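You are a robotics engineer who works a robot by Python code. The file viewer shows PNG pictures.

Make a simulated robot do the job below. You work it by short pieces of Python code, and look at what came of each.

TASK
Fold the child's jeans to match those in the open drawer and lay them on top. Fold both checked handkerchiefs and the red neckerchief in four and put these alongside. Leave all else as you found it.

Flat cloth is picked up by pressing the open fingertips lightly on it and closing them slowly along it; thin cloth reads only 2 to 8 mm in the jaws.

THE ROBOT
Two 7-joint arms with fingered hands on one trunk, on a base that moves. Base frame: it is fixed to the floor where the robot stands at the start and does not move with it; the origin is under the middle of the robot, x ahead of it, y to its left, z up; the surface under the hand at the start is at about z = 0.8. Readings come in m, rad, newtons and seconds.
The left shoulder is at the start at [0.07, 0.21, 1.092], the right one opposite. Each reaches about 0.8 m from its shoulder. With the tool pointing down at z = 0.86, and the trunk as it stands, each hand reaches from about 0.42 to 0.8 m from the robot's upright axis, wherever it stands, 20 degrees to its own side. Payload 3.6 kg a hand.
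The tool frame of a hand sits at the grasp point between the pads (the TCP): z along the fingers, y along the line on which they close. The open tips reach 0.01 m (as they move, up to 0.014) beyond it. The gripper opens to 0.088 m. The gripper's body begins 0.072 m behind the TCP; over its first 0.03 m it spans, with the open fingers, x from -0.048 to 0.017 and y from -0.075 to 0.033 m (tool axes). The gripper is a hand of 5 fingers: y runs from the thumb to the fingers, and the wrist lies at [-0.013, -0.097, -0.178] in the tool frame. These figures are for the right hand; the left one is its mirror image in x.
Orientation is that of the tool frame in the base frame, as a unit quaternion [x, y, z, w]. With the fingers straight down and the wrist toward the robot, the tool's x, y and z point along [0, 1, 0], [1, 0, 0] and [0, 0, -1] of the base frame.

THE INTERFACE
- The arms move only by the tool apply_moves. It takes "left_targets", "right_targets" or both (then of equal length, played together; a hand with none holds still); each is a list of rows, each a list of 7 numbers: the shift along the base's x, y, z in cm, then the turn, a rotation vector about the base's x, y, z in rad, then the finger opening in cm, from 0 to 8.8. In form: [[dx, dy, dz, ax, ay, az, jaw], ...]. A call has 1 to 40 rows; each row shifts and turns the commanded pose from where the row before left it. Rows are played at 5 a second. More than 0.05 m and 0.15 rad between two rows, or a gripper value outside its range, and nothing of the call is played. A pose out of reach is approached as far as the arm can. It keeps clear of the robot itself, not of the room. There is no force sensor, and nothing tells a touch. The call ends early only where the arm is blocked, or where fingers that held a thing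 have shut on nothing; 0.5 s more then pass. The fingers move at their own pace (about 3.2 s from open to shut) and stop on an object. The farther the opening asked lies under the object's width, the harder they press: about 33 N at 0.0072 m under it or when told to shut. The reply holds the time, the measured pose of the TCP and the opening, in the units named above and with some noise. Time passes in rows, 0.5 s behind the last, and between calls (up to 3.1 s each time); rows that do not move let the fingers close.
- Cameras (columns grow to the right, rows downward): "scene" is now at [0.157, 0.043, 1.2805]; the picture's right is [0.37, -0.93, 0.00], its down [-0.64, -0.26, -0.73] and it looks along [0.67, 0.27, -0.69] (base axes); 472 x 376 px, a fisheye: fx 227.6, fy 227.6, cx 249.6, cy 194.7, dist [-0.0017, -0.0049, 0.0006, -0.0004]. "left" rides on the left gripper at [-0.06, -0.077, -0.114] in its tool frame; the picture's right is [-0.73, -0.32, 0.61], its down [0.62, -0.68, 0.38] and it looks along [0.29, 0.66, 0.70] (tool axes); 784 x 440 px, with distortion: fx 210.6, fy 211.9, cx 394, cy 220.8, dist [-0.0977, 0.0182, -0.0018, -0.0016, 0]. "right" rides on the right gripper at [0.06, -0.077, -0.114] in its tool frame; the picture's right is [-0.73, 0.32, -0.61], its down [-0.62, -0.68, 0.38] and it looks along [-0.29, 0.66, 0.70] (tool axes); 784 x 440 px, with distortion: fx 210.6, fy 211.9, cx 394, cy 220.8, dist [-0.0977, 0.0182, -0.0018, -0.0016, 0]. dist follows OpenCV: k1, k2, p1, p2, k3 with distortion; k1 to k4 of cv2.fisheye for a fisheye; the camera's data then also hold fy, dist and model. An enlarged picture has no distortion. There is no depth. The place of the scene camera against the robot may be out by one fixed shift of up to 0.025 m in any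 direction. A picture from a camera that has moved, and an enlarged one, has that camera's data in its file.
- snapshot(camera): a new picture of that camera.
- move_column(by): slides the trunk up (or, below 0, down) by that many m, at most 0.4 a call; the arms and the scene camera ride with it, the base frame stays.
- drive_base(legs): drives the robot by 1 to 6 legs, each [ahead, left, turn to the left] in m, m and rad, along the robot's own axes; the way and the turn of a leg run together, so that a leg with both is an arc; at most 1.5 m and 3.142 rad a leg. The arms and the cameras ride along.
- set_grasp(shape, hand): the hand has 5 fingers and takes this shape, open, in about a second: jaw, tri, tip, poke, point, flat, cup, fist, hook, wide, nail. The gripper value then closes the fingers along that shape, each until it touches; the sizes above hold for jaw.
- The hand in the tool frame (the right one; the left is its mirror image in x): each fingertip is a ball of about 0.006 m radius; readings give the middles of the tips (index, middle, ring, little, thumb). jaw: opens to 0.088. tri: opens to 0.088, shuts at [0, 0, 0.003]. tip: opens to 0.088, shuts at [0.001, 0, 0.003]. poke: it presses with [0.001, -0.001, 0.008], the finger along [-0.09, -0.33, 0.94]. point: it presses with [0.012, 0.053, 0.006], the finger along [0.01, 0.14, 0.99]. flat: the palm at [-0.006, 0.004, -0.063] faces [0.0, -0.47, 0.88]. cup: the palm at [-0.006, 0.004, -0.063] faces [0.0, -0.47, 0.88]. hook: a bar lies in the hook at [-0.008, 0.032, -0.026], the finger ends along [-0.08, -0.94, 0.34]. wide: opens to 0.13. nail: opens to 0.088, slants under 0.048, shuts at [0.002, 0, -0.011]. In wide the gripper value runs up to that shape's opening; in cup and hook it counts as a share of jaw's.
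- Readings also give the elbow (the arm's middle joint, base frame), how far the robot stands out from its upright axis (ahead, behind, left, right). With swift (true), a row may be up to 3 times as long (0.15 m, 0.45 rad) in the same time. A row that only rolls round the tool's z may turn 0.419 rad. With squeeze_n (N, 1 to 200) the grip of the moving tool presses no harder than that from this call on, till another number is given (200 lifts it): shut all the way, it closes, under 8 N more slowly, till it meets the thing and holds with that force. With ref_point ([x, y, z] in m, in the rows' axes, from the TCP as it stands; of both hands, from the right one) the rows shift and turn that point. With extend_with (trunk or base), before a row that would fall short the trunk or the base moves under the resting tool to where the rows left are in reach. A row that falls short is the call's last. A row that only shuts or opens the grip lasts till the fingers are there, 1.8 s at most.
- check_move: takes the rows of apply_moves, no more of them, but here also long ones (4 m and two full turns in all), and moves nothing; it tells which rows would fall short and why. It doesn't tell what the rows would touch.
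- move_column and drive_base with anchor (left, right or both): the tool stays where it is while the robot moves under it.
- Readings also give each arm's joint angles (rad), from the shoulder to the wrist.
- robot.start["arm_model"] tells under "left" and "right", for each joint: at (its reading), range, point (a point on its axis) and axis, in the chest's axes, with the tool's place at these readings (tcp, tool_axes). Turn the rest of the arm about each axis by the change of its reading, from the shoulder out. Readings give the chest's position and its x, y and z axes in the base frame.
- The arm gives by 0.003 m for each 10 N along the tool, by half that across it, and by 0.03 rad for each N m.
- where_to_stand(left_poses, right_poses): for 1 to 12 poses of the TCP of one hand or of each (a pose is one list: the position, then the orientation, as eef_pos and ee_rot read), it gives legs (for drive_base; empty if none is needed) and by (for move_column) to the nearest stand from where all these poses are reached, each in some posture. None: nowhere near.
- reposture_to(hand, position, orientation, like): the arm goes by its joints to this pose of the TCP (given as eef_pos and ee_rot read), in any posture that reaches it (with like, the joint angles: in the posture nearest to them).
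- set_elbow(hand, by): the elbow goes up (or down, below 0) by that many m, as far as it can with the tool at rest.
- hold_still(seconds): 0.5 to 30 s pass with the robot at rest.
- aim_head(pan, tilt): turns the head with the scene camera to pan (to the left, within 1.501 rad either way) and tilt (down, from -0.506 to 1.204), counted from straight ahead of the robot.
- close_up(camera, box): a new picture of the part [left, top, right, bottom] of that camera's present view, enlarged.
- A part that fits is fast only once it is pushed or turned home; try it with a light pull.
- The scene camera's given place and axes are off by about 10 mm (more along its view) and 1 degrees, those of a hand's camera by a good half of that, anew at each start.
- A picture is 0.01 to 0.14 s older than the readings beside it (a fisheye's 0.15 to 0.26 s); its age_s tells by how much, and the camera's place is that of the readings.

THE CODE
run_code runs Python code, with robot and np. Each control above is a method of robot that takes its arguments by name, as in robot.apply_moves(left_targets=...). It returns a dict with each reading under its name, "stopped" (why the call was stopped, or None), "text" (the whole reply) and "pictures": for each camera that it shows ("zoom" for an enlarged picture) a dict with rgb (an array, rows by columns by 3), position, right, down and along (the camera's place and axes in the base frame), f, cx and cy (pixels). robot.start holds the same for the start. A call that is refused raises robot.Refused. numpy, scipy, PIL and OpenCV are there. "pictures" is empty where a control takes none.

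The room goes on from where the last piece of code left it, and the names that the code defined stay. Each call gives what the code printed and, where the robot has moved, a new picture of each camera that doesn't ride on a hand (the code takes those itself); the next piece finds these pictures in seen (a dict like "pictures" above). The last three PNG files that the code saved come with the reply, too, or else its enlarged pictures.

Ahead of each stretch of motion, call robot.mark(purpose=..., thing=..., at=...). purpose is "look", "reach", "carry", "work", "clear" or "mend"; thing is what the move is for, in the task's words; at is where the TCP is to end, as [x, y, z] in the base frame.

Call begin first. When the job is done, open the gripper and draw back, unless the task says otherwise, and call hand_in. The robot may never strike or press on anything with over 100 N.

Request:
begin()

```text
The code runs in /workdir/runs/start0.
clock: 0.0
left_eef_pos: [0.4494, 0.349, 1.009]
left_ee_rot: [0.707, 0.707, -0.001, -0.001]
left_width: 0.0876
left_shape: jaw
left_fingertips: [[-0.0044, 0.049, 0.0021], [0.0091, 0.0499, 0.0029], [0.0232, 0.0503, -0.0004], [0.0366, 0.0486, -0.0165], [-0.0001, -0.0496, 0.0009]]
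left_joint angles: [2.52, 1.497, -2.213, 2.166, 1.393, -1.279, 0.689]
left_elbow: [0.111, 0.514, 1.119]
right_eef_pos: [0.5811, -0.0675, 1.0411]
right_ee_rot: [0.707, 0.707, -0.001, 0.0]
right_width: 0.0876
right_shape: jaw
right_fingertips: [[0.0054, 0.0478, 0.0025], [-0.0092, 0.0498, 0.0031], [-0.0226, 0.0491, 0.0007], [-0.036, 0.0478, -0.0161], [-0.0001, -0.0503, 0.0007]]
right_joint angles: [2.15, 0.459, -1.946, 1.644, -1.669, 1.173, -1.925]
right_elbow: [0.316, -0.322, 1.24]
trunk travel left (down, up): [-0.628, 0.312]
robot x, y, heading: [0.0002, -0.0012, 0.001]
stands out: [0.64, 0.27, 0.58, 0.39]
chest position: [0.0027, 0.0012, 1.0921]
chest axes: [[1.0, 0.0, -0.0025], [0.0, 1.0, -0.0011], [0.0025, 0.0011, 1.0]]
head pan, tilt: [0.38, 0.756]
at 0 s; pictures: scene
```

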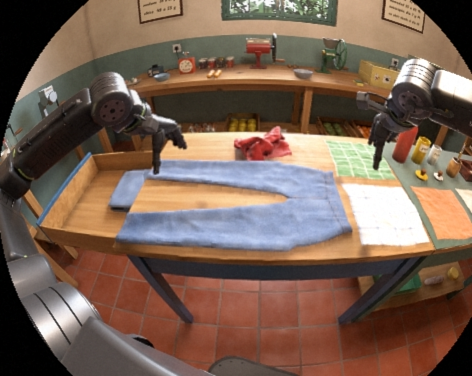

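```python
import json
print(robot.start.keys())
for k,v in robot.start.items():
    if k not in ('pictures','text'):
        print(k, v)
p=robot.start['pictures']['scene']
print({k:v for k,v in p.items() if k!='rgb'})
from PIL import Image
def save(im,name,scale=1):
    im=Image.fromarray(im)
    if scale!=1: im=im.resize((int(im.width*scale),int(im.height*scale)),Image.LANCZOS)
    im.save(name)
save(p['rgb'],'s0.png',3)
r=robot.snapshot(camera='left'); save(r['pictures']['left']['rgb'],'l0.png',2)
r=robot.snapshot(camera='right'); save(r['pictures']['right']['rgb'],'r0.png',2)
print(r['text'])
```

```text
dict_keys(['stopped', 'text', 'clock', 'left_eef_pos', 'left_ee_rot', 'left_width', 'left_shape', 'left_fingertips', 'left_joint angles', 'left_elbow', 'right_eef_pos', 'right_ee_rot', 'right_width', 'right_shape', 'right_fingertips', 'right_joint angles', 'right_elbow', 'trunk travel left (down, up)', 'robot x, y, heading', 'stands out', 'chest position', 'chest axes', 'head pan, tilt', 'pictures', 'arm_model'])
stopped None
clock 0.0
left_eef_pos [0.4494, 0.349, 1.009]
left_ee_rot [0.707, 0.707, -0.001, -0.001]
left_width 0.0876
left_shape jaw
left_fingertips [[-0.0044, 0.049, 0.0021], [0.0091, 0.0499, 0.0029], [0.0232, 0.0503, -0.0004], [0.0366, 0.0486, -0.0165], [-0.0001, -0.0496, 0.0009]]
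left_joint angles [2.52, 1.497, -2.213, 2.166, 1.393, -1.279, 0.689]
left_elbow [0.111, 0.514, 1.119]
right_eef_pos [0.5811, -0.0675, 1.0411]
right_ee_rot [0.707, 0.707, -0.001, 0.0]
right_width 0.0876
right_shape jaw
right_fingertips [[0.0054, 0.0478, 0.0025], [-0.0092, 0.0498, 0.0031], [-0.0226, 0.0491, 0.0007], [-0.036, 0.0478, -0.0161], [-0.0001, -0.0503, 0.0007]]
right_joint angles [2.15, 0.459, -1.946, 1.644, -1.669, 1.173, -1.925]
right_elbow [0.316, -0.322, 1.24]
trunk travel left (down, up) [-0.628, 0.312]
robot x, y, heading [0.0002, -0.0012, 0.001]
stands out [0.64, 0.27, 0.58, 0.39]
chest position [0.0027, 0.0012, 1.0921]
chest axes [[1.0, 0.0, -0.0025], [0.0, 1.0, -0.0011], [0.0025, 0.0011, 1.0]]
head pan, tilt [0.38, 0.756]
arm_model {'left': {'at': [2.5206, 1.49662, -2.21325, 2.16665, 1.39295, -1.27933, 0.68871], 'range': [[-1.15192, 2.96706], [-0.40143, 2.56563], [-2.56563, 2.56563], [0.03491, 2.51327], [-2.86234, 2.86234], [-1.41372, 1.41372], [-3.00197, 3.00197]], 'point': [[0.0673, 0.1412, 0.0005], [0.0673, 0.2091, 0.0005], [0.0712, 0.3009, 0.0062], [0.1081, 0.5133, 0.0282], [0.1958, 0.4796, 0.0548], [0.347, 0.359, 0.0976], [0.3802, 0.3591, 0.0538]], 'axis': [[0.0, -1.0, -0.0011], [-0.8147, -0.0006, 0.5798], [-0.0429, -0.9972, -0.0614], [0.3058, 0.0454, -0.951], [-0.7632, 0.6089, -0.2164], [-0.5062, -0.7714, -0.3856], [-0.6041, -0.0019, 0.7969]], 'slides': [False, False, False, False, False, False, False], 'tcp': [0.4443, 0.3468, -0.0799], 'tool_axes': [[-0.0003, 1.0, 0.0022], [1.0, 0.0003, 0.0028], [0.0028, 0.0022, -1.0]]}, 'right': {'at': [2.14972, 0.45867, -1.94604, 1.64393, -1.66784, 1.17234, -1.9251], 'range': [[-1.15192, 2.96706], [-0.40143, 2.56563], [-2.56563, 2.56563], [0.03491, 2.51327], [-2.86234, 2.86234], [-1.41372, 1.41372], [-3.00197, 3.00197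]], 'point': [[0.0673, -0.1435, 0.0002], [0.0673, -0.2115, 0.0001], [0.1362, -0.2523, 0.0454], [0.313, -0.3232, 0.1487], [0.3816, -0.2537, 0.1521], [0.4785, -0.0825, 0.1294], [0.5117, -0.0825, 0.0856]], 'axis': [[0.0, -1.0, -0.0011], [0.5492, 0.0009, -0.8357], [0.7493, -0.4433, 0.492], [-0.3754, 0.3277, 0.867], [0.4894, 0.8645, -0.1148], [-0.747, 0.3476, -0.5666], [0.6046, 0.0008, -0.7965]], 'slides': [False, False, False, False, False, False, False], 'tcp': [0.576, -0.0697, -0.0481], 'tool_axes': [[0.0001, 1.0, 0.0012], [1.0, -0.0002, 0.0035], [0.0035, 0.0012, -1.0]]}}
{'position': array([0.157 , 0.043 , 1.2805]), 'right': array([ 3.715e-01, -9.284e-01,  1.000e-04]), 'down': array([-0.6381, -0.2554, -0.7263]), 'along': array([ 0.6743,  0.2698, -0.6874]), 'f': 227.6, 'cx': 249.6, 'cy': 194.7, 'fy': 227.6, 'dist': array([-0.0017, -0.0049,  0.0006, -0.0004]), 'model': 'fisheye', 'age_s': 0.207}
taken
at 0 s; pictures: s0.png, l0.png, r0.png
```

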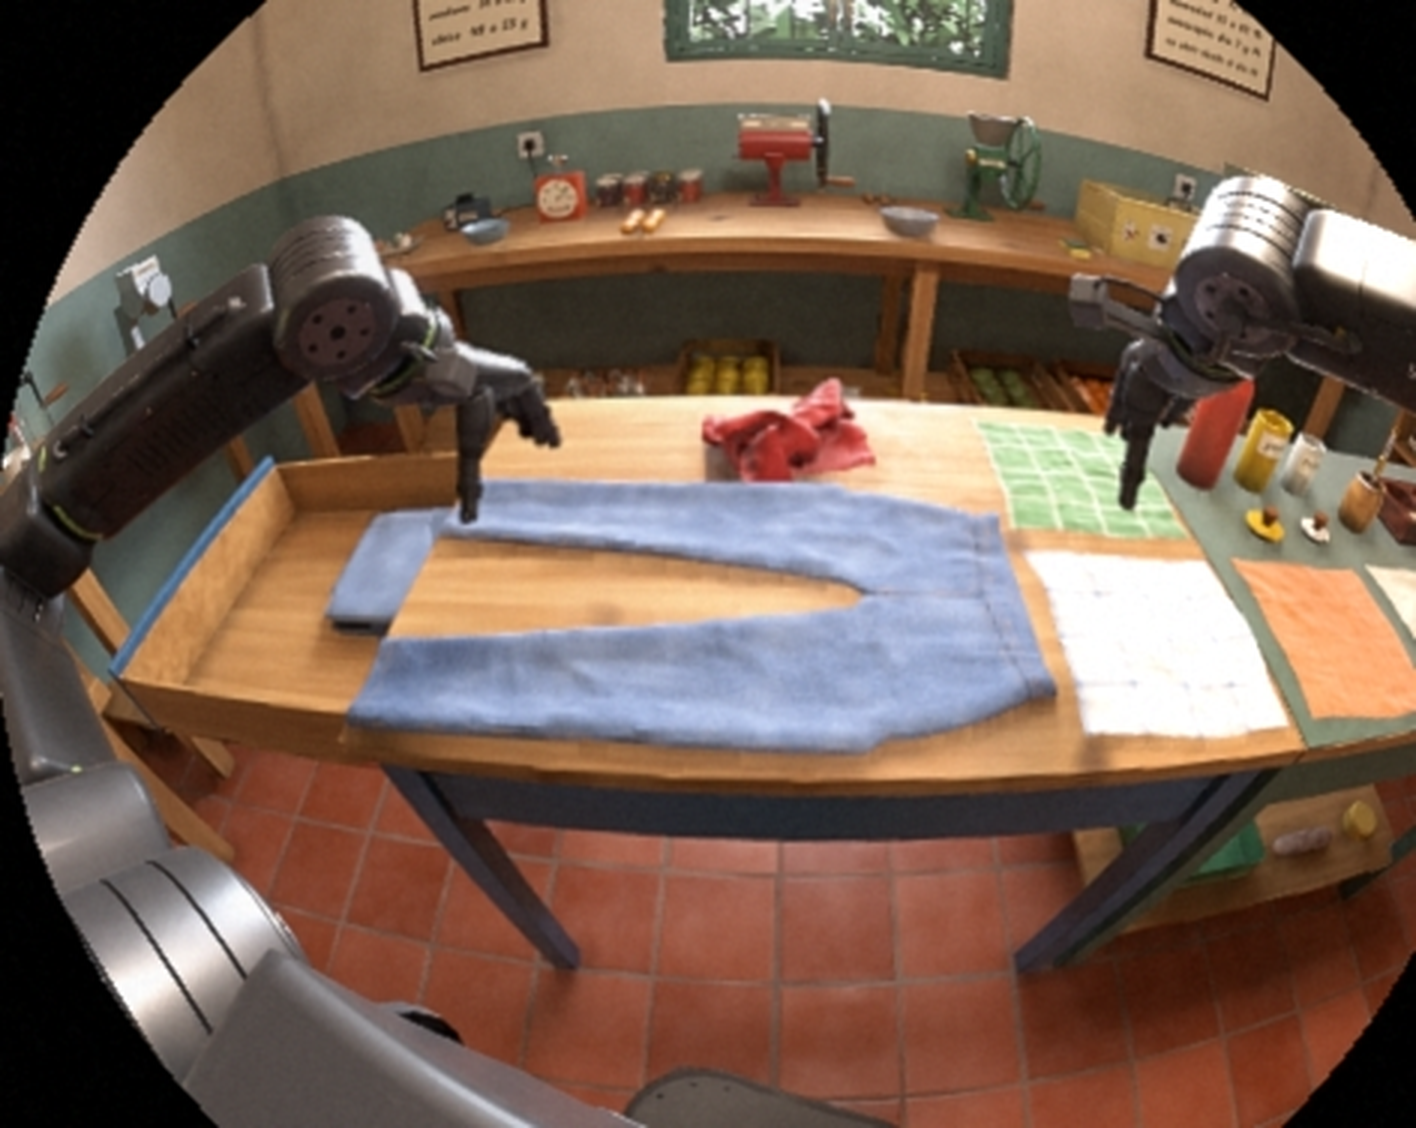

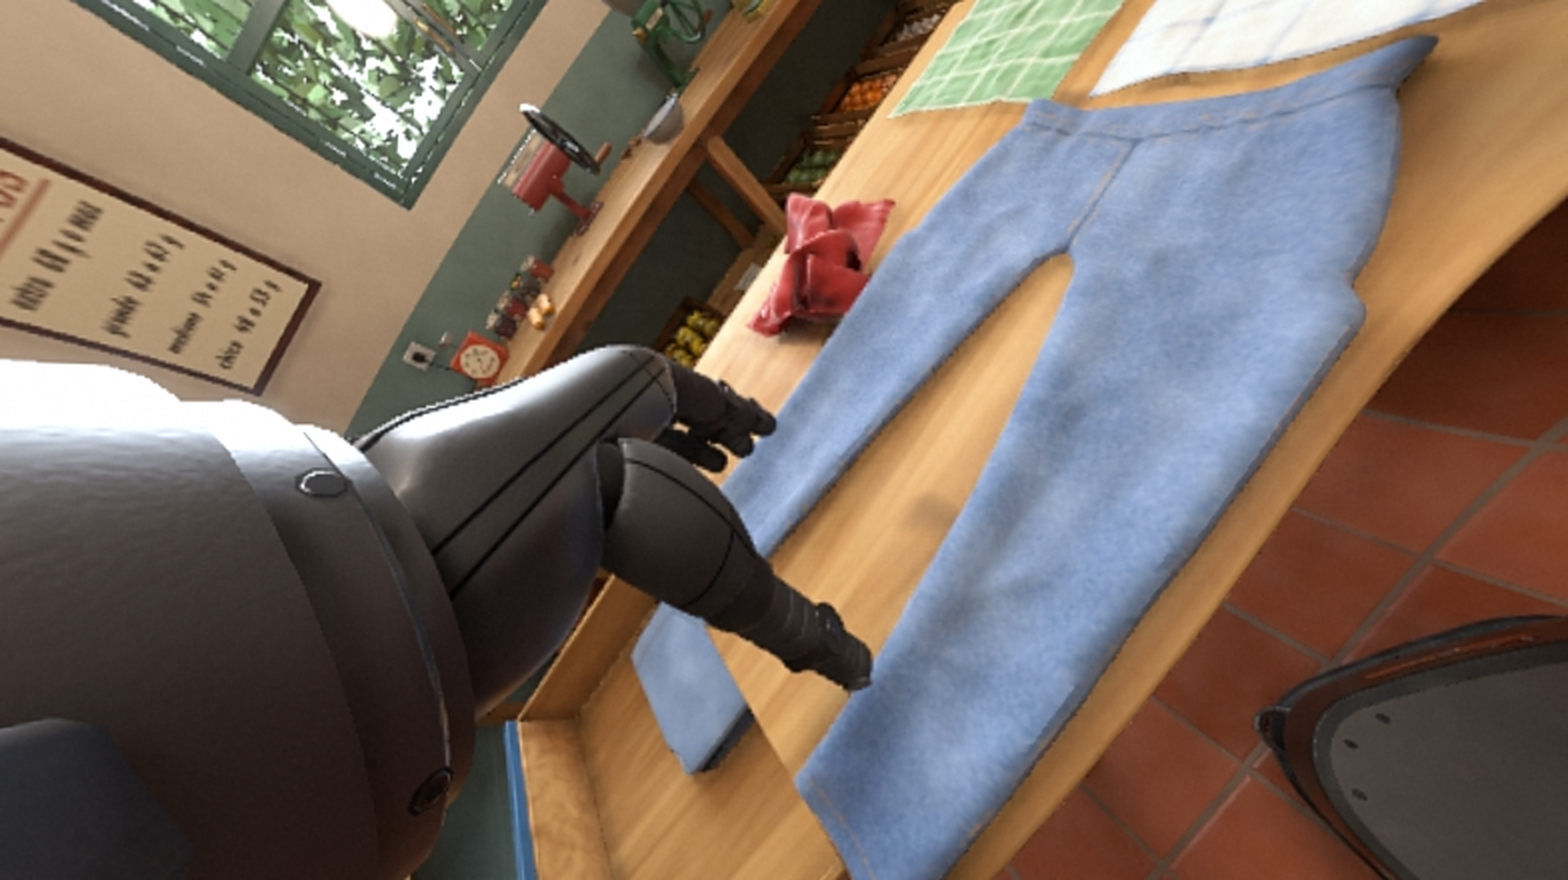

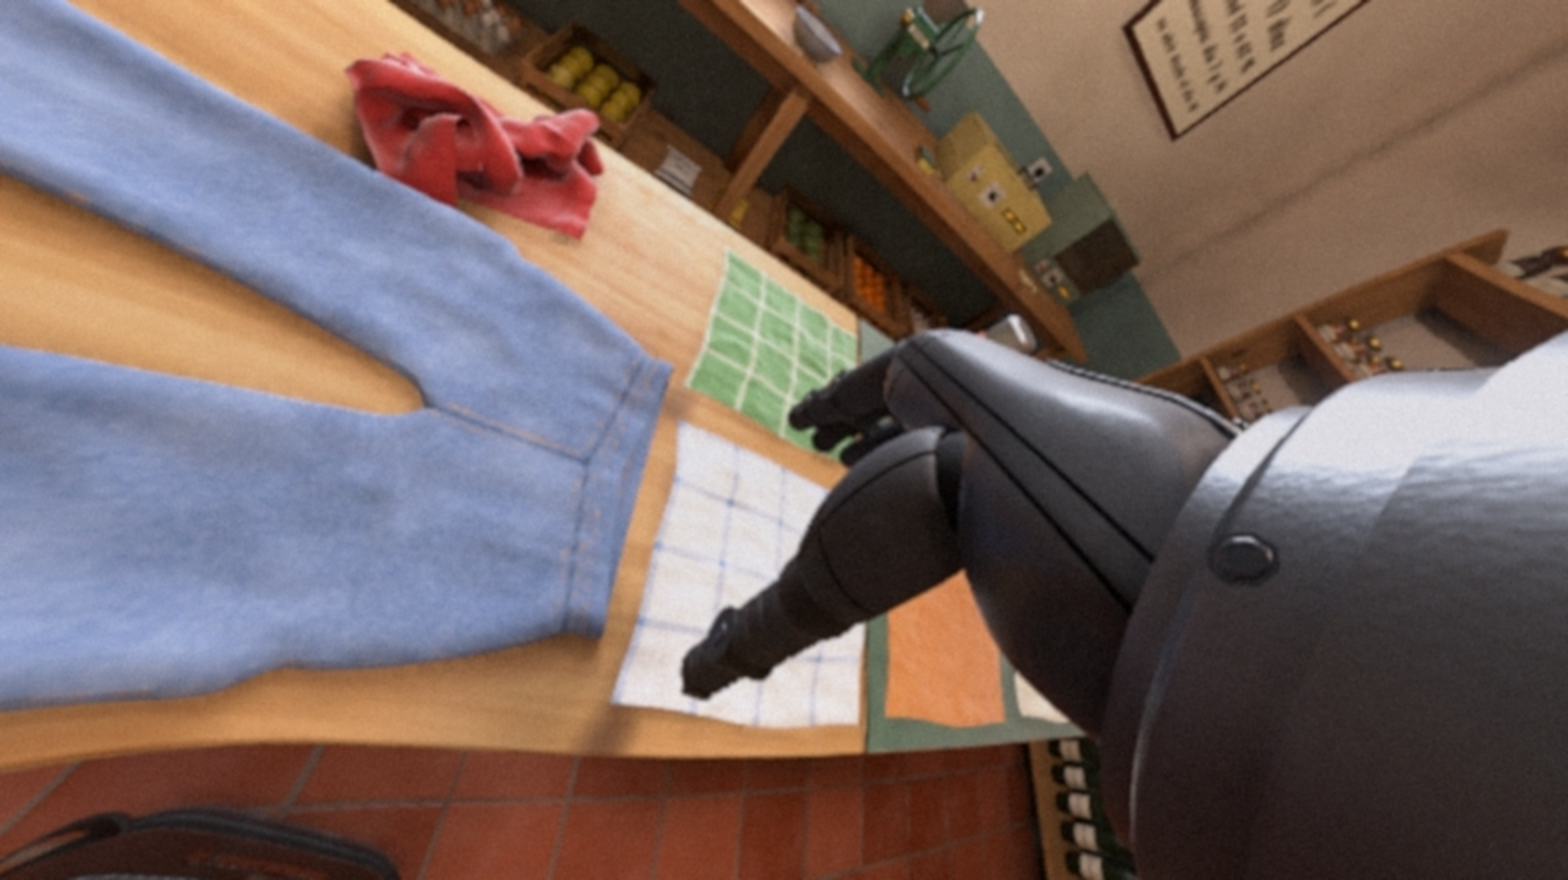

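```python
import cv2
from PIL import ImageDraw
def project(p,P):
    P=np.asarray(P,float); sh=P.shape[:-1]; P=P.reshape(-1,3)
    d=P-p['position']
    x=d@p['right']; y=d@p['down']; z=d@p['along']
    f=p['f']; fy=p.get('fy',f); dist=p.get('dist',None); model=p.get('model',None)
    if model=='fisheye':
        r=np.hypot(x,y); th=np.arctan2(r,z)
        k=dist; td=th*(1+k[0]*th**2+k[1]*th**4+k[2]*th**6+k[3]*th**8)
        s=td/np.maximum(r,1e-9); u=x*s; v=y*s
        bad=th>1.5
    else:
        bad=z<1e-3; zz=np.where(bad,1,z)
        a=x/zz; b=y/zz
        if dist is not None and np.any(dist):
            k1,k2,p1,p2,k3=dist; r2=a*a+b*b
            bad=bad|(r2>7)
            c=1+k1*r2+k2*r2**2+k3*r2**3
            u=a*c+2*p1*a*b+p2*(r2+2*a*a); v=b*c+p1*(r2+2*b*b)+2*p2*a*b
        else: u,v=a,b
    U=np.stack([f*u+p['cx'],fy*v+p['cy']],-1); U[bad]=-1e4
    return U.reshape(sh+(2,))
def ray(p,uv):
    u,v=uv; f=p['f']; fy=p.get('fy',f); dist=p.get('dist',None); model=p.get('model',None)
    a=(u-p['cx'])/f; b=(v-p['cy'])/fy
    if model=='fisheye':
        td=np.hypot(a,b); th=td; k=dist
        for _ in range(20):
            th=td/(1+k[0]*th**2+k[1]*th**4+k[2]*th**6+k[3]*th**8)
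        s=np.sin(th)/max(td,1e-9); d=np.array([a*s,b*s,np.cos(th)])
    else:
        x,y=a,b
        if dist is not None and np.any(dist):
            k1,k2,p1,p2,k3=dist
            for _ in range(100):
                r2=x*x+y*y; c=1+k1*r2+k2*r2**2+k3*r2**3
                x,y=(a-2*p1*x*y-p2*(r2+2*x*x))/c,(b-p1*(r2+2*y*y)-2*p2*x*y)/c
        d=np.array([x,y,1.])
    D=d[0]*p['right']+d[1]*p['down']+d[2]*p['along']
    return D/np.linalg.norm(D)
def onplane(p,uv,z):
    D=ray(p,uv); t=(z-p['position'][2])/D[2]; return p['position']+t*D
def tri(obs):
    A=np.zeros((3,3)); b=np.zeros(3)
    for p,uv in obs:
        D=ray(p,uv); M=np.eye(3)-np.outer(D,D); A+=M; b+=M@p['position']
    X=np.linalg.solve(A,b)
    return X,[float(np.linalg.norm(np.cross(X-p['position'],ray(p,uv)))) for p,uv in obs]
def ortho(p,z=0.8,xr=(0.1,1.1),yr=(-0.7,1.1),res=0.00125,grid=0.1,name=None):
    xs=np.arange(xr[1],xr[0],-res); ys=np.arange(yr[1],yr[0],-res)
    X,Y=np.meshgrid(xs,ys,indexing='ij')
    U=project(p,np.stack([X,Y,np.full_like(X,z)],-1)).astype(np.float32)
    im=cv2.remap(p['rgb'],U[...,0],U[...,1],cv2.INTER_CUBIC)
    I=Image.fromarray(im); d=ImageDraw.Draw(I,'RGBA')
    if grid:
        for gx in np.arange(np.ceil(xr[0]/grid)*grid,xr[1],grid):
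            r=(xr[1]-gx)/res; d.line([(0,r),(I.width,r)],fill=(0,255,255,90)); d.text((2,r),f'{gx:.2f}',fill=(255,255,0,255))
        for gy in np.arange(np.ceil(yr[0]/grid)*grid,yr[1],grid):
            c=(yr[1]-gy)/res; d.line([(c,0),(c,I.height)],fill=(0,255,255,90)); d.text((c+2,2),f'{gy:.2f}',fill=(255,255,0,255))
    if name: I.save(name)
    return I
S0=robot.snapshot(camera='scene')['pictures']['scene']
L0=robot.snapshot(camera='left')['pictures']['left']
R0=robot.snapshot(camera='right')['pictures']['right']
print({k:v for k,v in L0.items() if k!='rgb'})
ortho(S0,name='o_s.png');ortho(L0,name='o_l.png');ortho(R0,name='o_r.png')
```

```text
{'position': array([0.3722, 0.2888, 1.1225]), 'right': array([-0.3241, -0.7264, -0.6061]), 'down': array([-0.6809,  0.6239, -0.3836]), 'along': array([ 0.6568,  0.2884, -0.6967]), 'f': 210.6, 'cx': 394.0, 'cy': 220.8, 'fy': 211.9, 'dist': array([-0.0977,  0.0182, -0.0018, -0.0016,  0.    ]), 'model': 'radial', 'age_s': 0.041}
at 0 s; pictures: o_s.png, o_l.png, o_r.png
```

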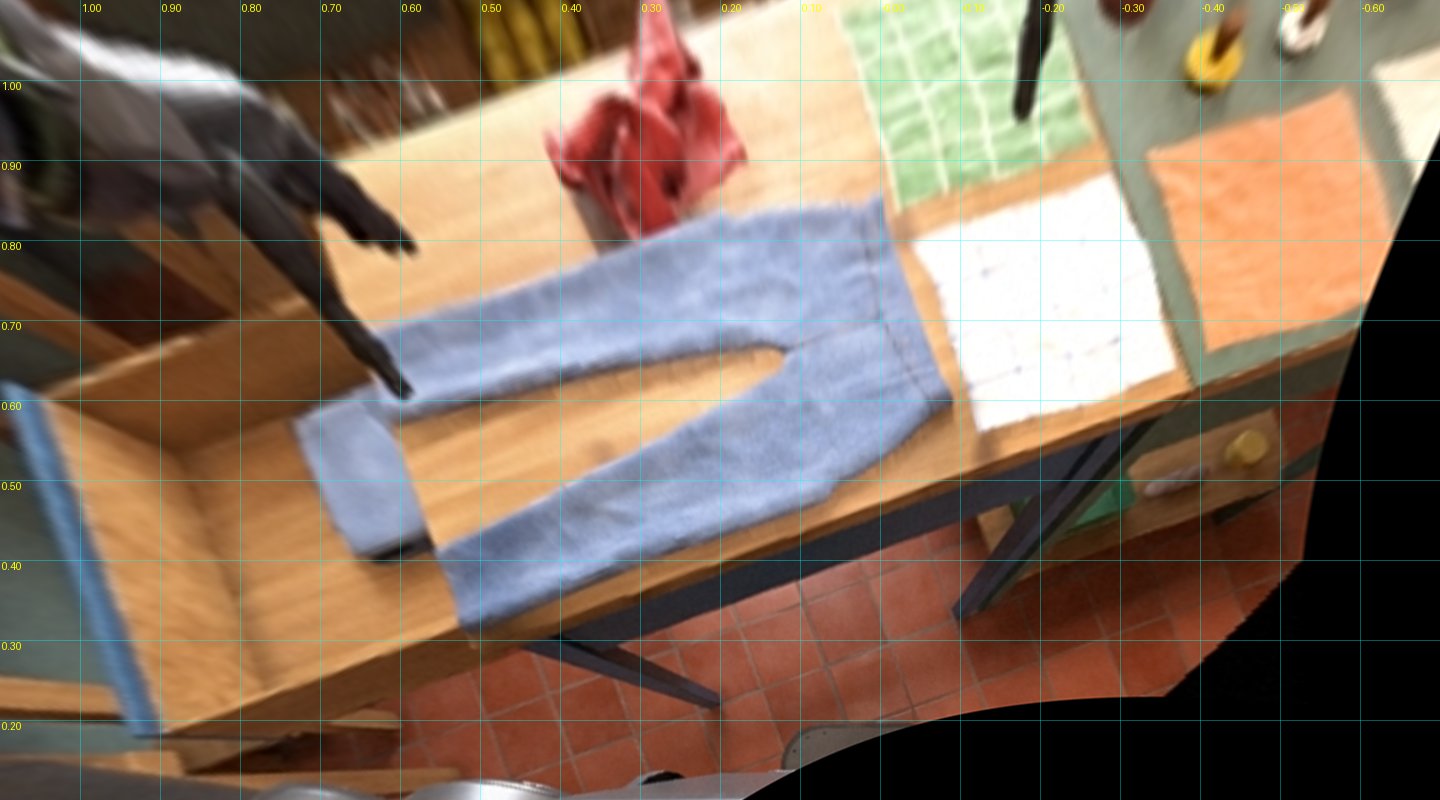

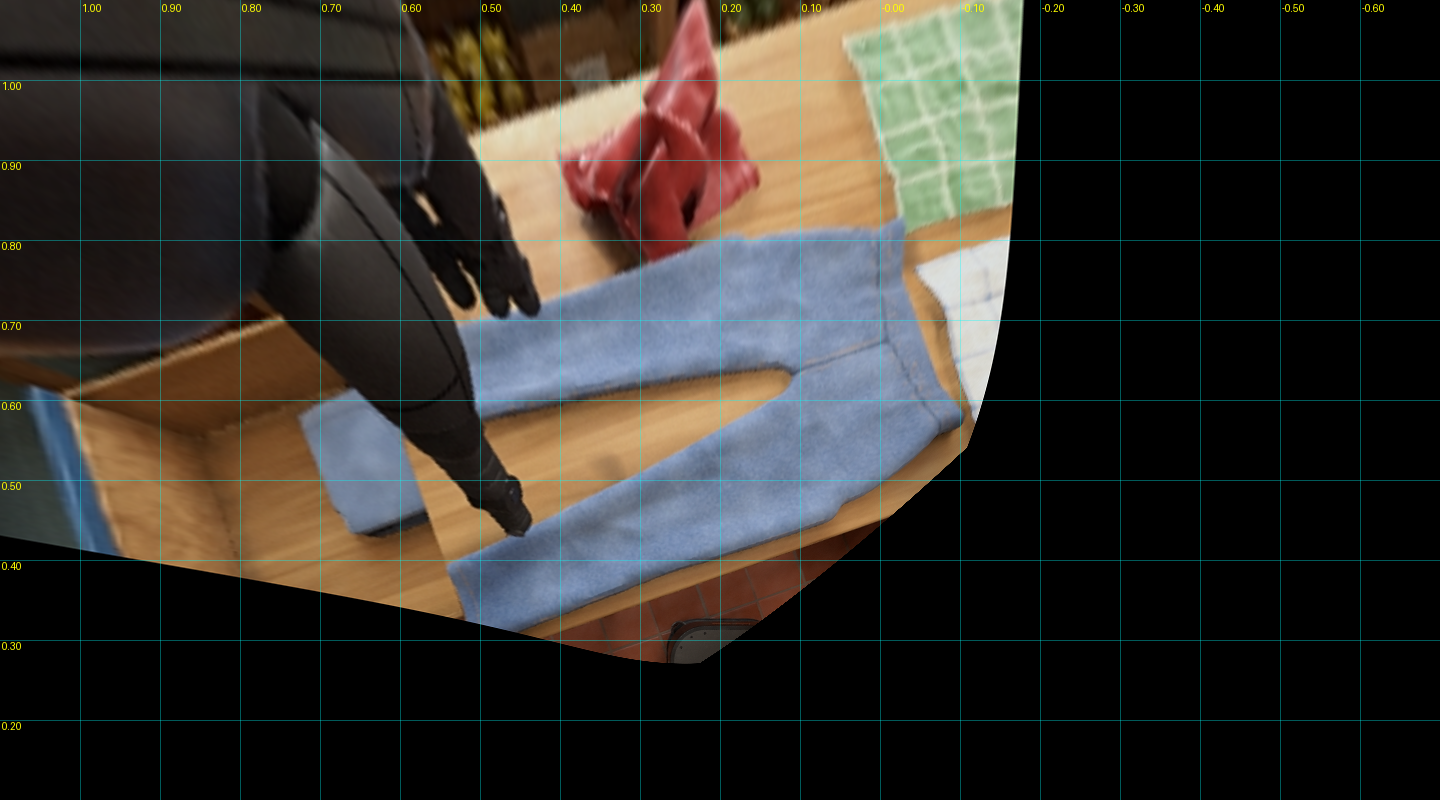

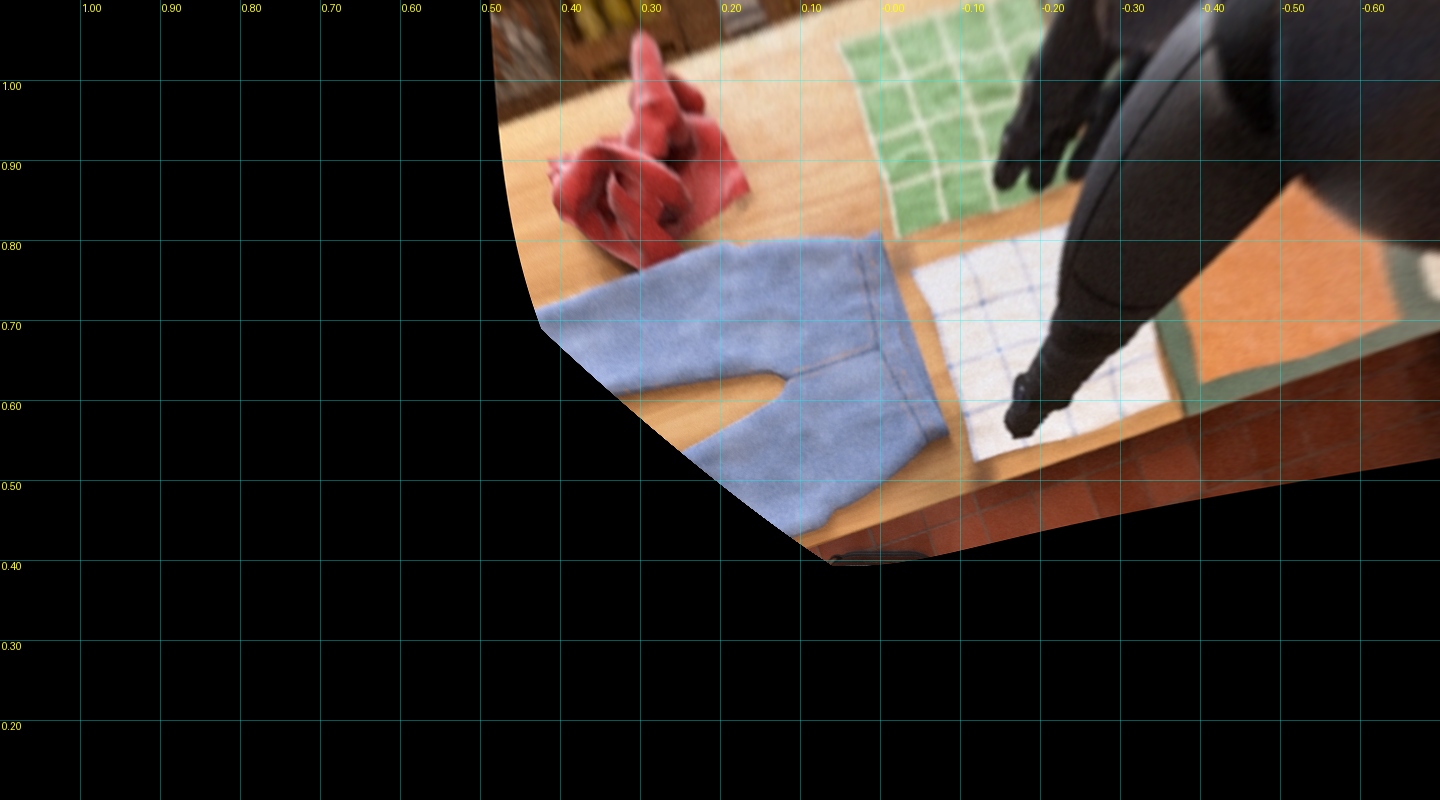

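```python
def zoom(cam,box,name=None):
    r=robot.close_up(camera=cam,box=box); z=r['pictures']['zoom']
    if name: save(z['rgb'],name)
    return z
Z1=zoom('left',[290,280,420,410],'z1.png')
Z2=zoom('scene',[90,150,170,230],'z2.png')
Z3=zoom('scene',[310,120,472,270],'z3.png')
print(Z1['rgb'].shape,{k:v for k,v in Z1.items() if k!='rgb'})
```

```text
(443, 784, 3) {'position': array([0.3722, 0.2888, 1.1225]), 'right': array([-0.3241, -0.7264, -0.6061]), 'down': array([-0.6809,  0.6239, -0.3836]), 'along': array([ 0.6568,  0.2884, -0.6967]), 'f': 625.8, 'cx': 519.8, 'cy': -176.7, 'age_s': 0.041}
at 0 s; pictures: z1.png, z2.png, z3.png
```

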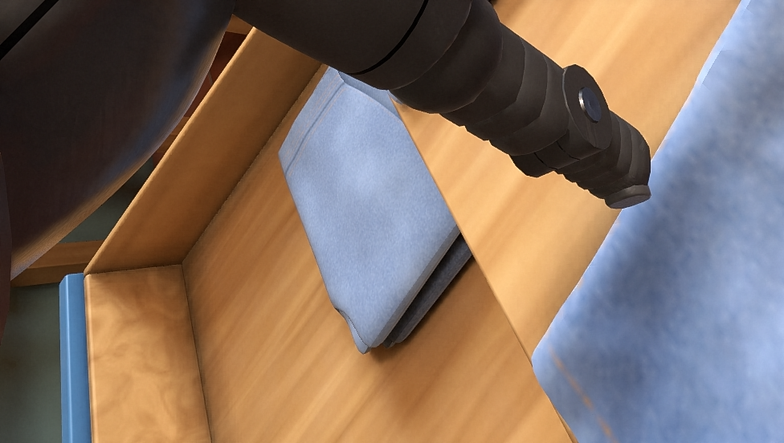

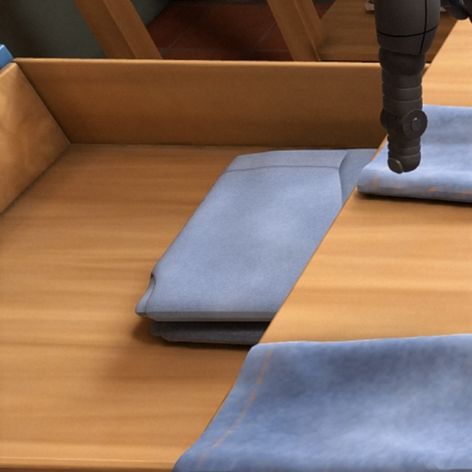

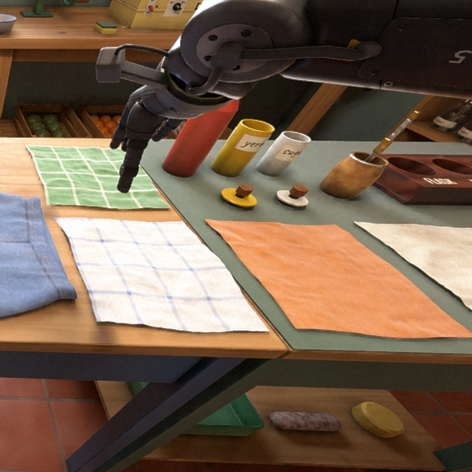

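```python
Z4=zoom('left',[325,340,395,400],'z1.png')
Z5=zoom('scene',[100,160,160,220],'z2.png')
Z6=zoom('left',[300,290,380,350],'z3.png')
save(Z4['rgb'],'z1.png',2);save(Z5['rgb'],'z2.png',2.5);save(Z6['rgb'],'z3.png',2)
```

```text
at 0 s; pictures: z1.png, z2.png, z3.png
```

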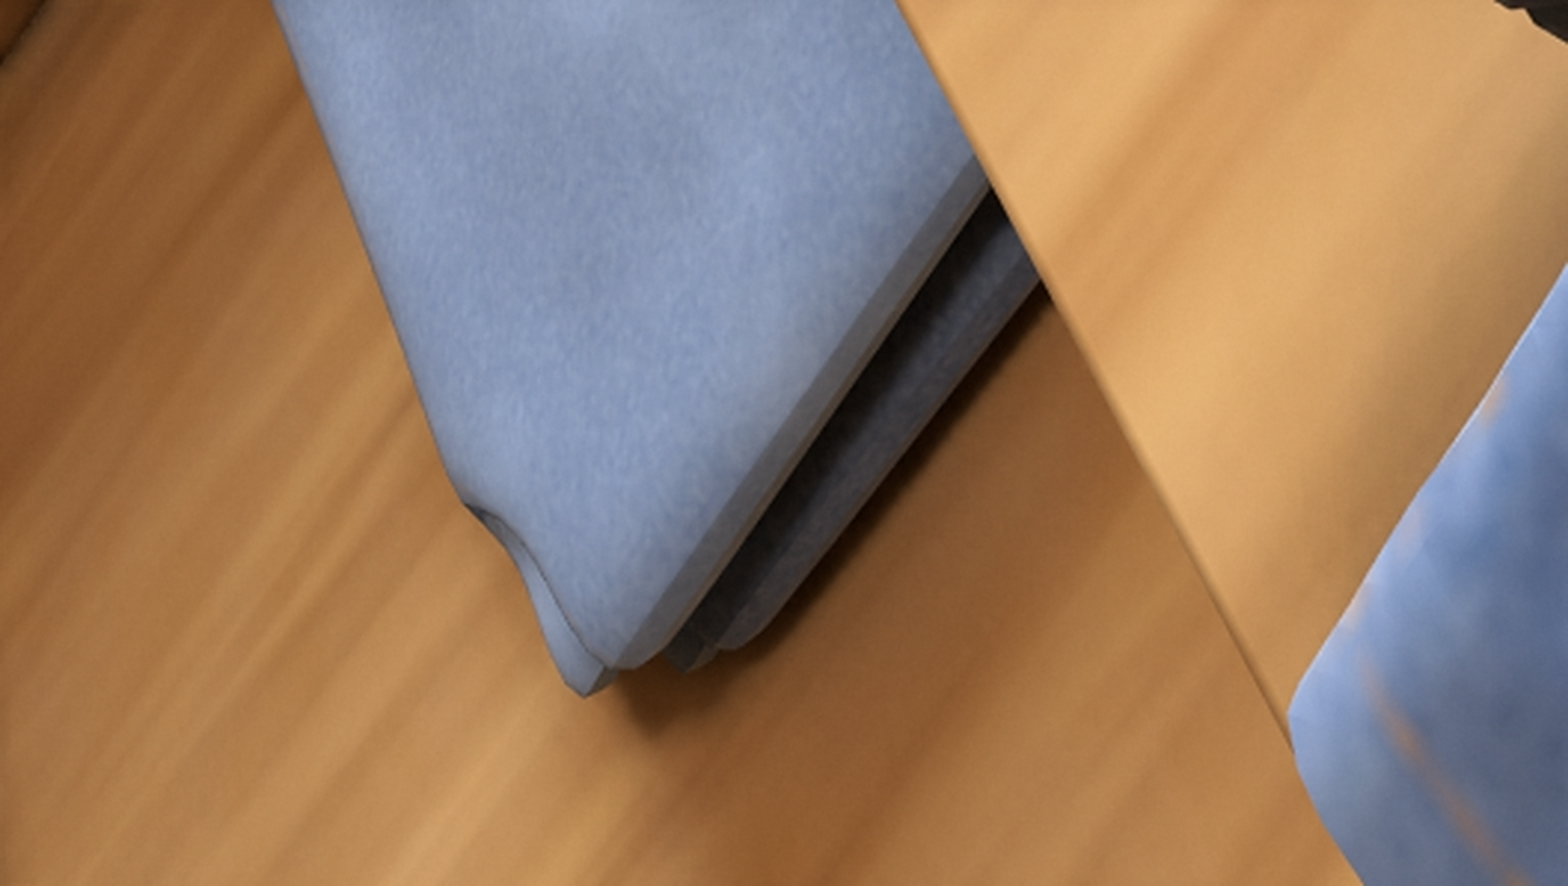

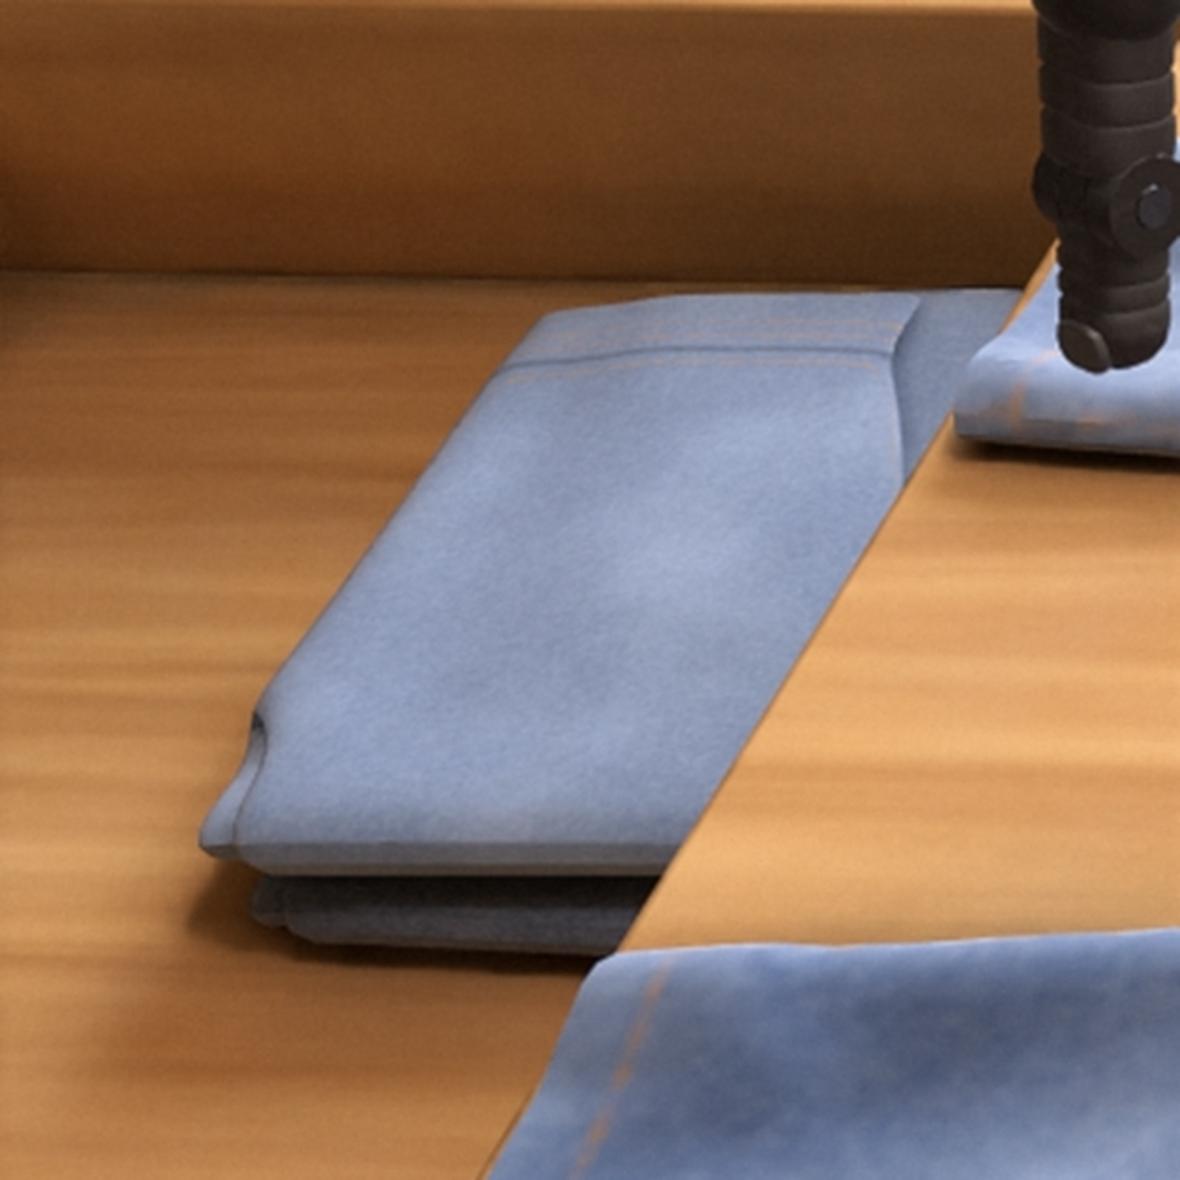

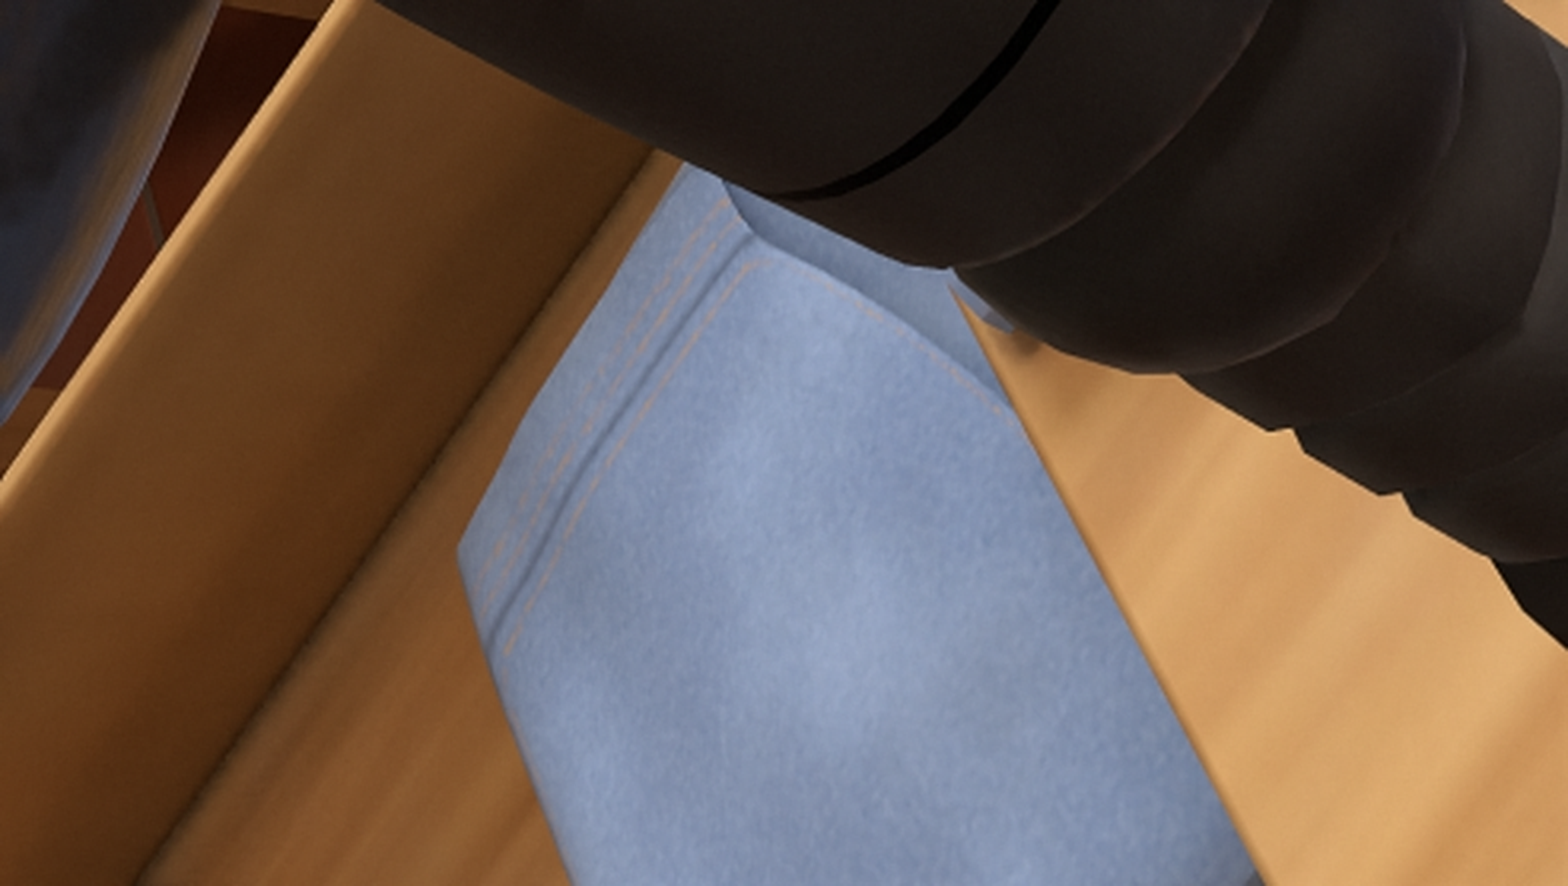

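```python
print(Z2['rgb'].shape,{k:v for k,v in Z2.items() if k!='rgb'})
print(Z3['rgb'].shape,{k:v for k,v in Z3.items() if k!='rgb'})
import time
t=time.time(); z=zoom('scene',[200,150,280,230]); print(time.time()-t)
t=time.time(); z=zoom('left',[400,150,560,240]); print(time.time()-t, z['rgb'].shape,{k:v for k,v in z.items() if k!='rgb'})
```

```text
(472, 472, 3) {'position': array([0.157 , 0.043 , 1.2805]), 'right': array([ 3.715e-01, -9.284e-01,  1.000e-04]), 'down': array([-0.6381, -0.2554, -0.7263]), 'along': array([ 0.6743,  0.2698, -0.6874]), 'f': 949.8, 'cx': 818.4, 'cy': 260.7, 'age_s': 0.207}
(472, 472, 3) {'position': array([0.157 , 0.043 , 1.2805]), 'right': array([ 3.715e-01, -9.284e-01,  1.000e-04]), 'down': array([-0.6381, -0.2554, -0.7263]), 'along': array([ 0.6743,  0.2698, -0.6874]), 'f': 352.5, 'cx': -96.1, 'cy': 235.0, 'age_s': 0.207}
0.39140844345092773
0.3765602111816406 (443, 784, 3) {'position': array([0.3722, 0.2888, 1.1225]), 'right': array([-0.3241, -0.7264, -0.6061]), 'down': array([-0.6809,  0.6239, -0.3836]), 'along': array([ 0.6568,  0.2884, -0.6967]), 'f': 954.4, 'cx': -27.3, 'cy': 345.9, 'age_s': 0.041}
at 0 s; pictures: 013_zoom.png, 014_zoom.png
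```

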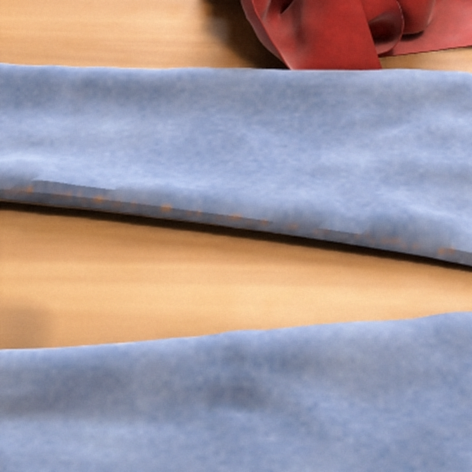

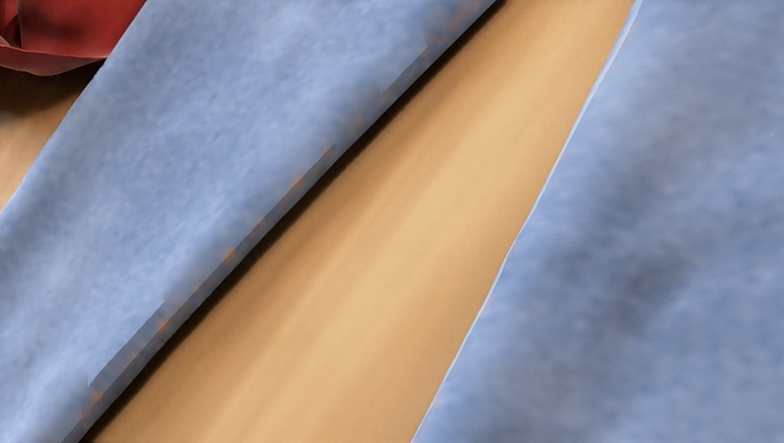

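```python
from scipy.spatial.transform import Rotation as Rot
TH=0.31
def Rz(a): return np.array([[np.cos(a),-np.sin(a),0],[np.sin(a),np.cos(a),0],[0,0,1]])
def T2B(p): return np.asarray(p,float)@Rz(TH).T
def B2T(p): return np.asarray(p,float)@Rz(TH)
CAL={c:np.zeros(6) for c in ('scene','left','right')}   # rotvec (cam axes), shift (cam axes)
def fix(p,cam,cal=None):
    c=CAL[cam] if cal is None else cal
    Rm=np.stack([p['right'],p['down'],p['along']],1)
    U,_,Vt=np.linalg.svd(Rm); Rm=U@Vt
    R2=Rm@Rot.from_rotvec(c[:3]).as_matrix()
    q=dict(p); q['position']=p['position']+Rm@c[3:6]; q['right'],q['down'],q['along']=R2.T
    if len(c)>6: q['position']=q['position']+c[6:9]
    return q
def capture(cam,pts=None,tile=None):
    """whole picture + enlarged tiles over the given base-frame points"""
    full=robot.snapshot(camera=cam)['pictures'][cam]
    tiles=[]
    H,W=full['rgb'].shape[:2]
    if pts is not None:
        U=project(fix(full,cam),pts).reshape(-1,2)
        U=U[(U[:,0]>=0)&(U[:,0]<W)&(U[:,1]>=0)&(U[:,1]<H)]
        tw,th=tile or ((90,90) if cam=='scene' else (196,110))
        sw,sh=tw*0.8,th*0.8
        if len(U):
            u0,v0=U.min(0)
            cells=set(zip(((U[:,0]-u0)//sw).astype(int),((U[:,1]-v0)//sh).astype(int)))
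            for i,j in sorted(cells):
                l=int(np.clip(u0+i*sw-0.1*tw,0,W-tw)); t=int(np.clip(v0+j*sh-0.1*th,0,H-th))
                try: tiles.append(robot.close_up(camera=cam,box=[l,t,l+tw,t+th])['pictures']['zoom'])
                except robot.Refused as e: pass
    return dict(cam=cam,full=full,tiles=tiles)
def gridpts(ur,vr,z,res):
    us=np.arange(ur[1],ur[0],-res); vs=np.arange(vr[1],vr[0],-res)
    X,Y=np.meshgrid(us,vs,indexing='ij')
    return T2B(np.stack([X,Y,np.full_like(X,z)],-1))
def sample(C,P):
    out=None
    for k,p in enumerate([C['full']]+C['tiles']):
        q=fix(p,C['cam']); U=project(q,P).astype(np.float32)
        im=cv2.remap(p['rgb'],U[...,0],U[...,1],cv2.INTER_CUBIC)
        H,W=p['rgb'].shape[:2]
        m=np.minimum(np.minimum(U[...,0],W-1-U[...,0])/W,np.minimum(U[...,1],H-1-U[...,1])/H)
        if k==0: out=im; best=np.full(m.shape,0.003)
        else:
            s=m>best; out[s]=im[s]; best[s]=m[s]
    return out
def top(C,ur,vr,z=0.8,res=0.001,grid=0.05,name=None,marks=()):
    I=Image.fromarray(sample(C,gridpts(ur,vr,z,res))); d=ImageDraw.Draw(I,'RGBA')
    if grid:
        for gx in np.arange(np.ceil(ur[0]/grid)*grid,ur[1],grid):
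            r=(ur[1]-gx)/res; d.line([(0,r),(I.width,r)],fill=(0,255,255,70)); d.text((2,r),f'{gx:.2f}',fill=(255,255,0,255))
        for gy in np.arange(np.ceil(vr[0]/grid)*grid,vr[1],grid):
            c=(vr[1]-gy)/res; d.line([(c,0),(c,I.height)],fill=(0,255,255,70)); d.text((c+2,2),f'{gy:.2f}',fill=(255,255,0,255))
    for m in marks:
        r=(ur[1]-m[0])/res; c=(vr[1]-m[1])/res; d.ellipse([c-4,r-4,c+4,r+4],outline=(255,0,255,255),width=2)
    if name: I.save(name)
    return I
def cap(cam,ur,vr,z=0.8,tile=None): return capture(cam,gridpts(ur,vr,z,0.01),tile)
ur,vr=(0.35,1.15),(-0.65,0.9)
CS0=cap('scene',ur,vr); CL0=cap('left',ur,vr); CR0=cap('right',ur,vr)
print([len(c['tiles']) for c in (CS0,CL0,CR0)])
top(CS0,ur,vr,name='a.png');top(CL0,ur,vr,name='b.png');top(CR0,ur,vr,name='c.png')
```

```text
[19, 18, 15]
at 0 s; pictures: a.png, b.png, c.png
```

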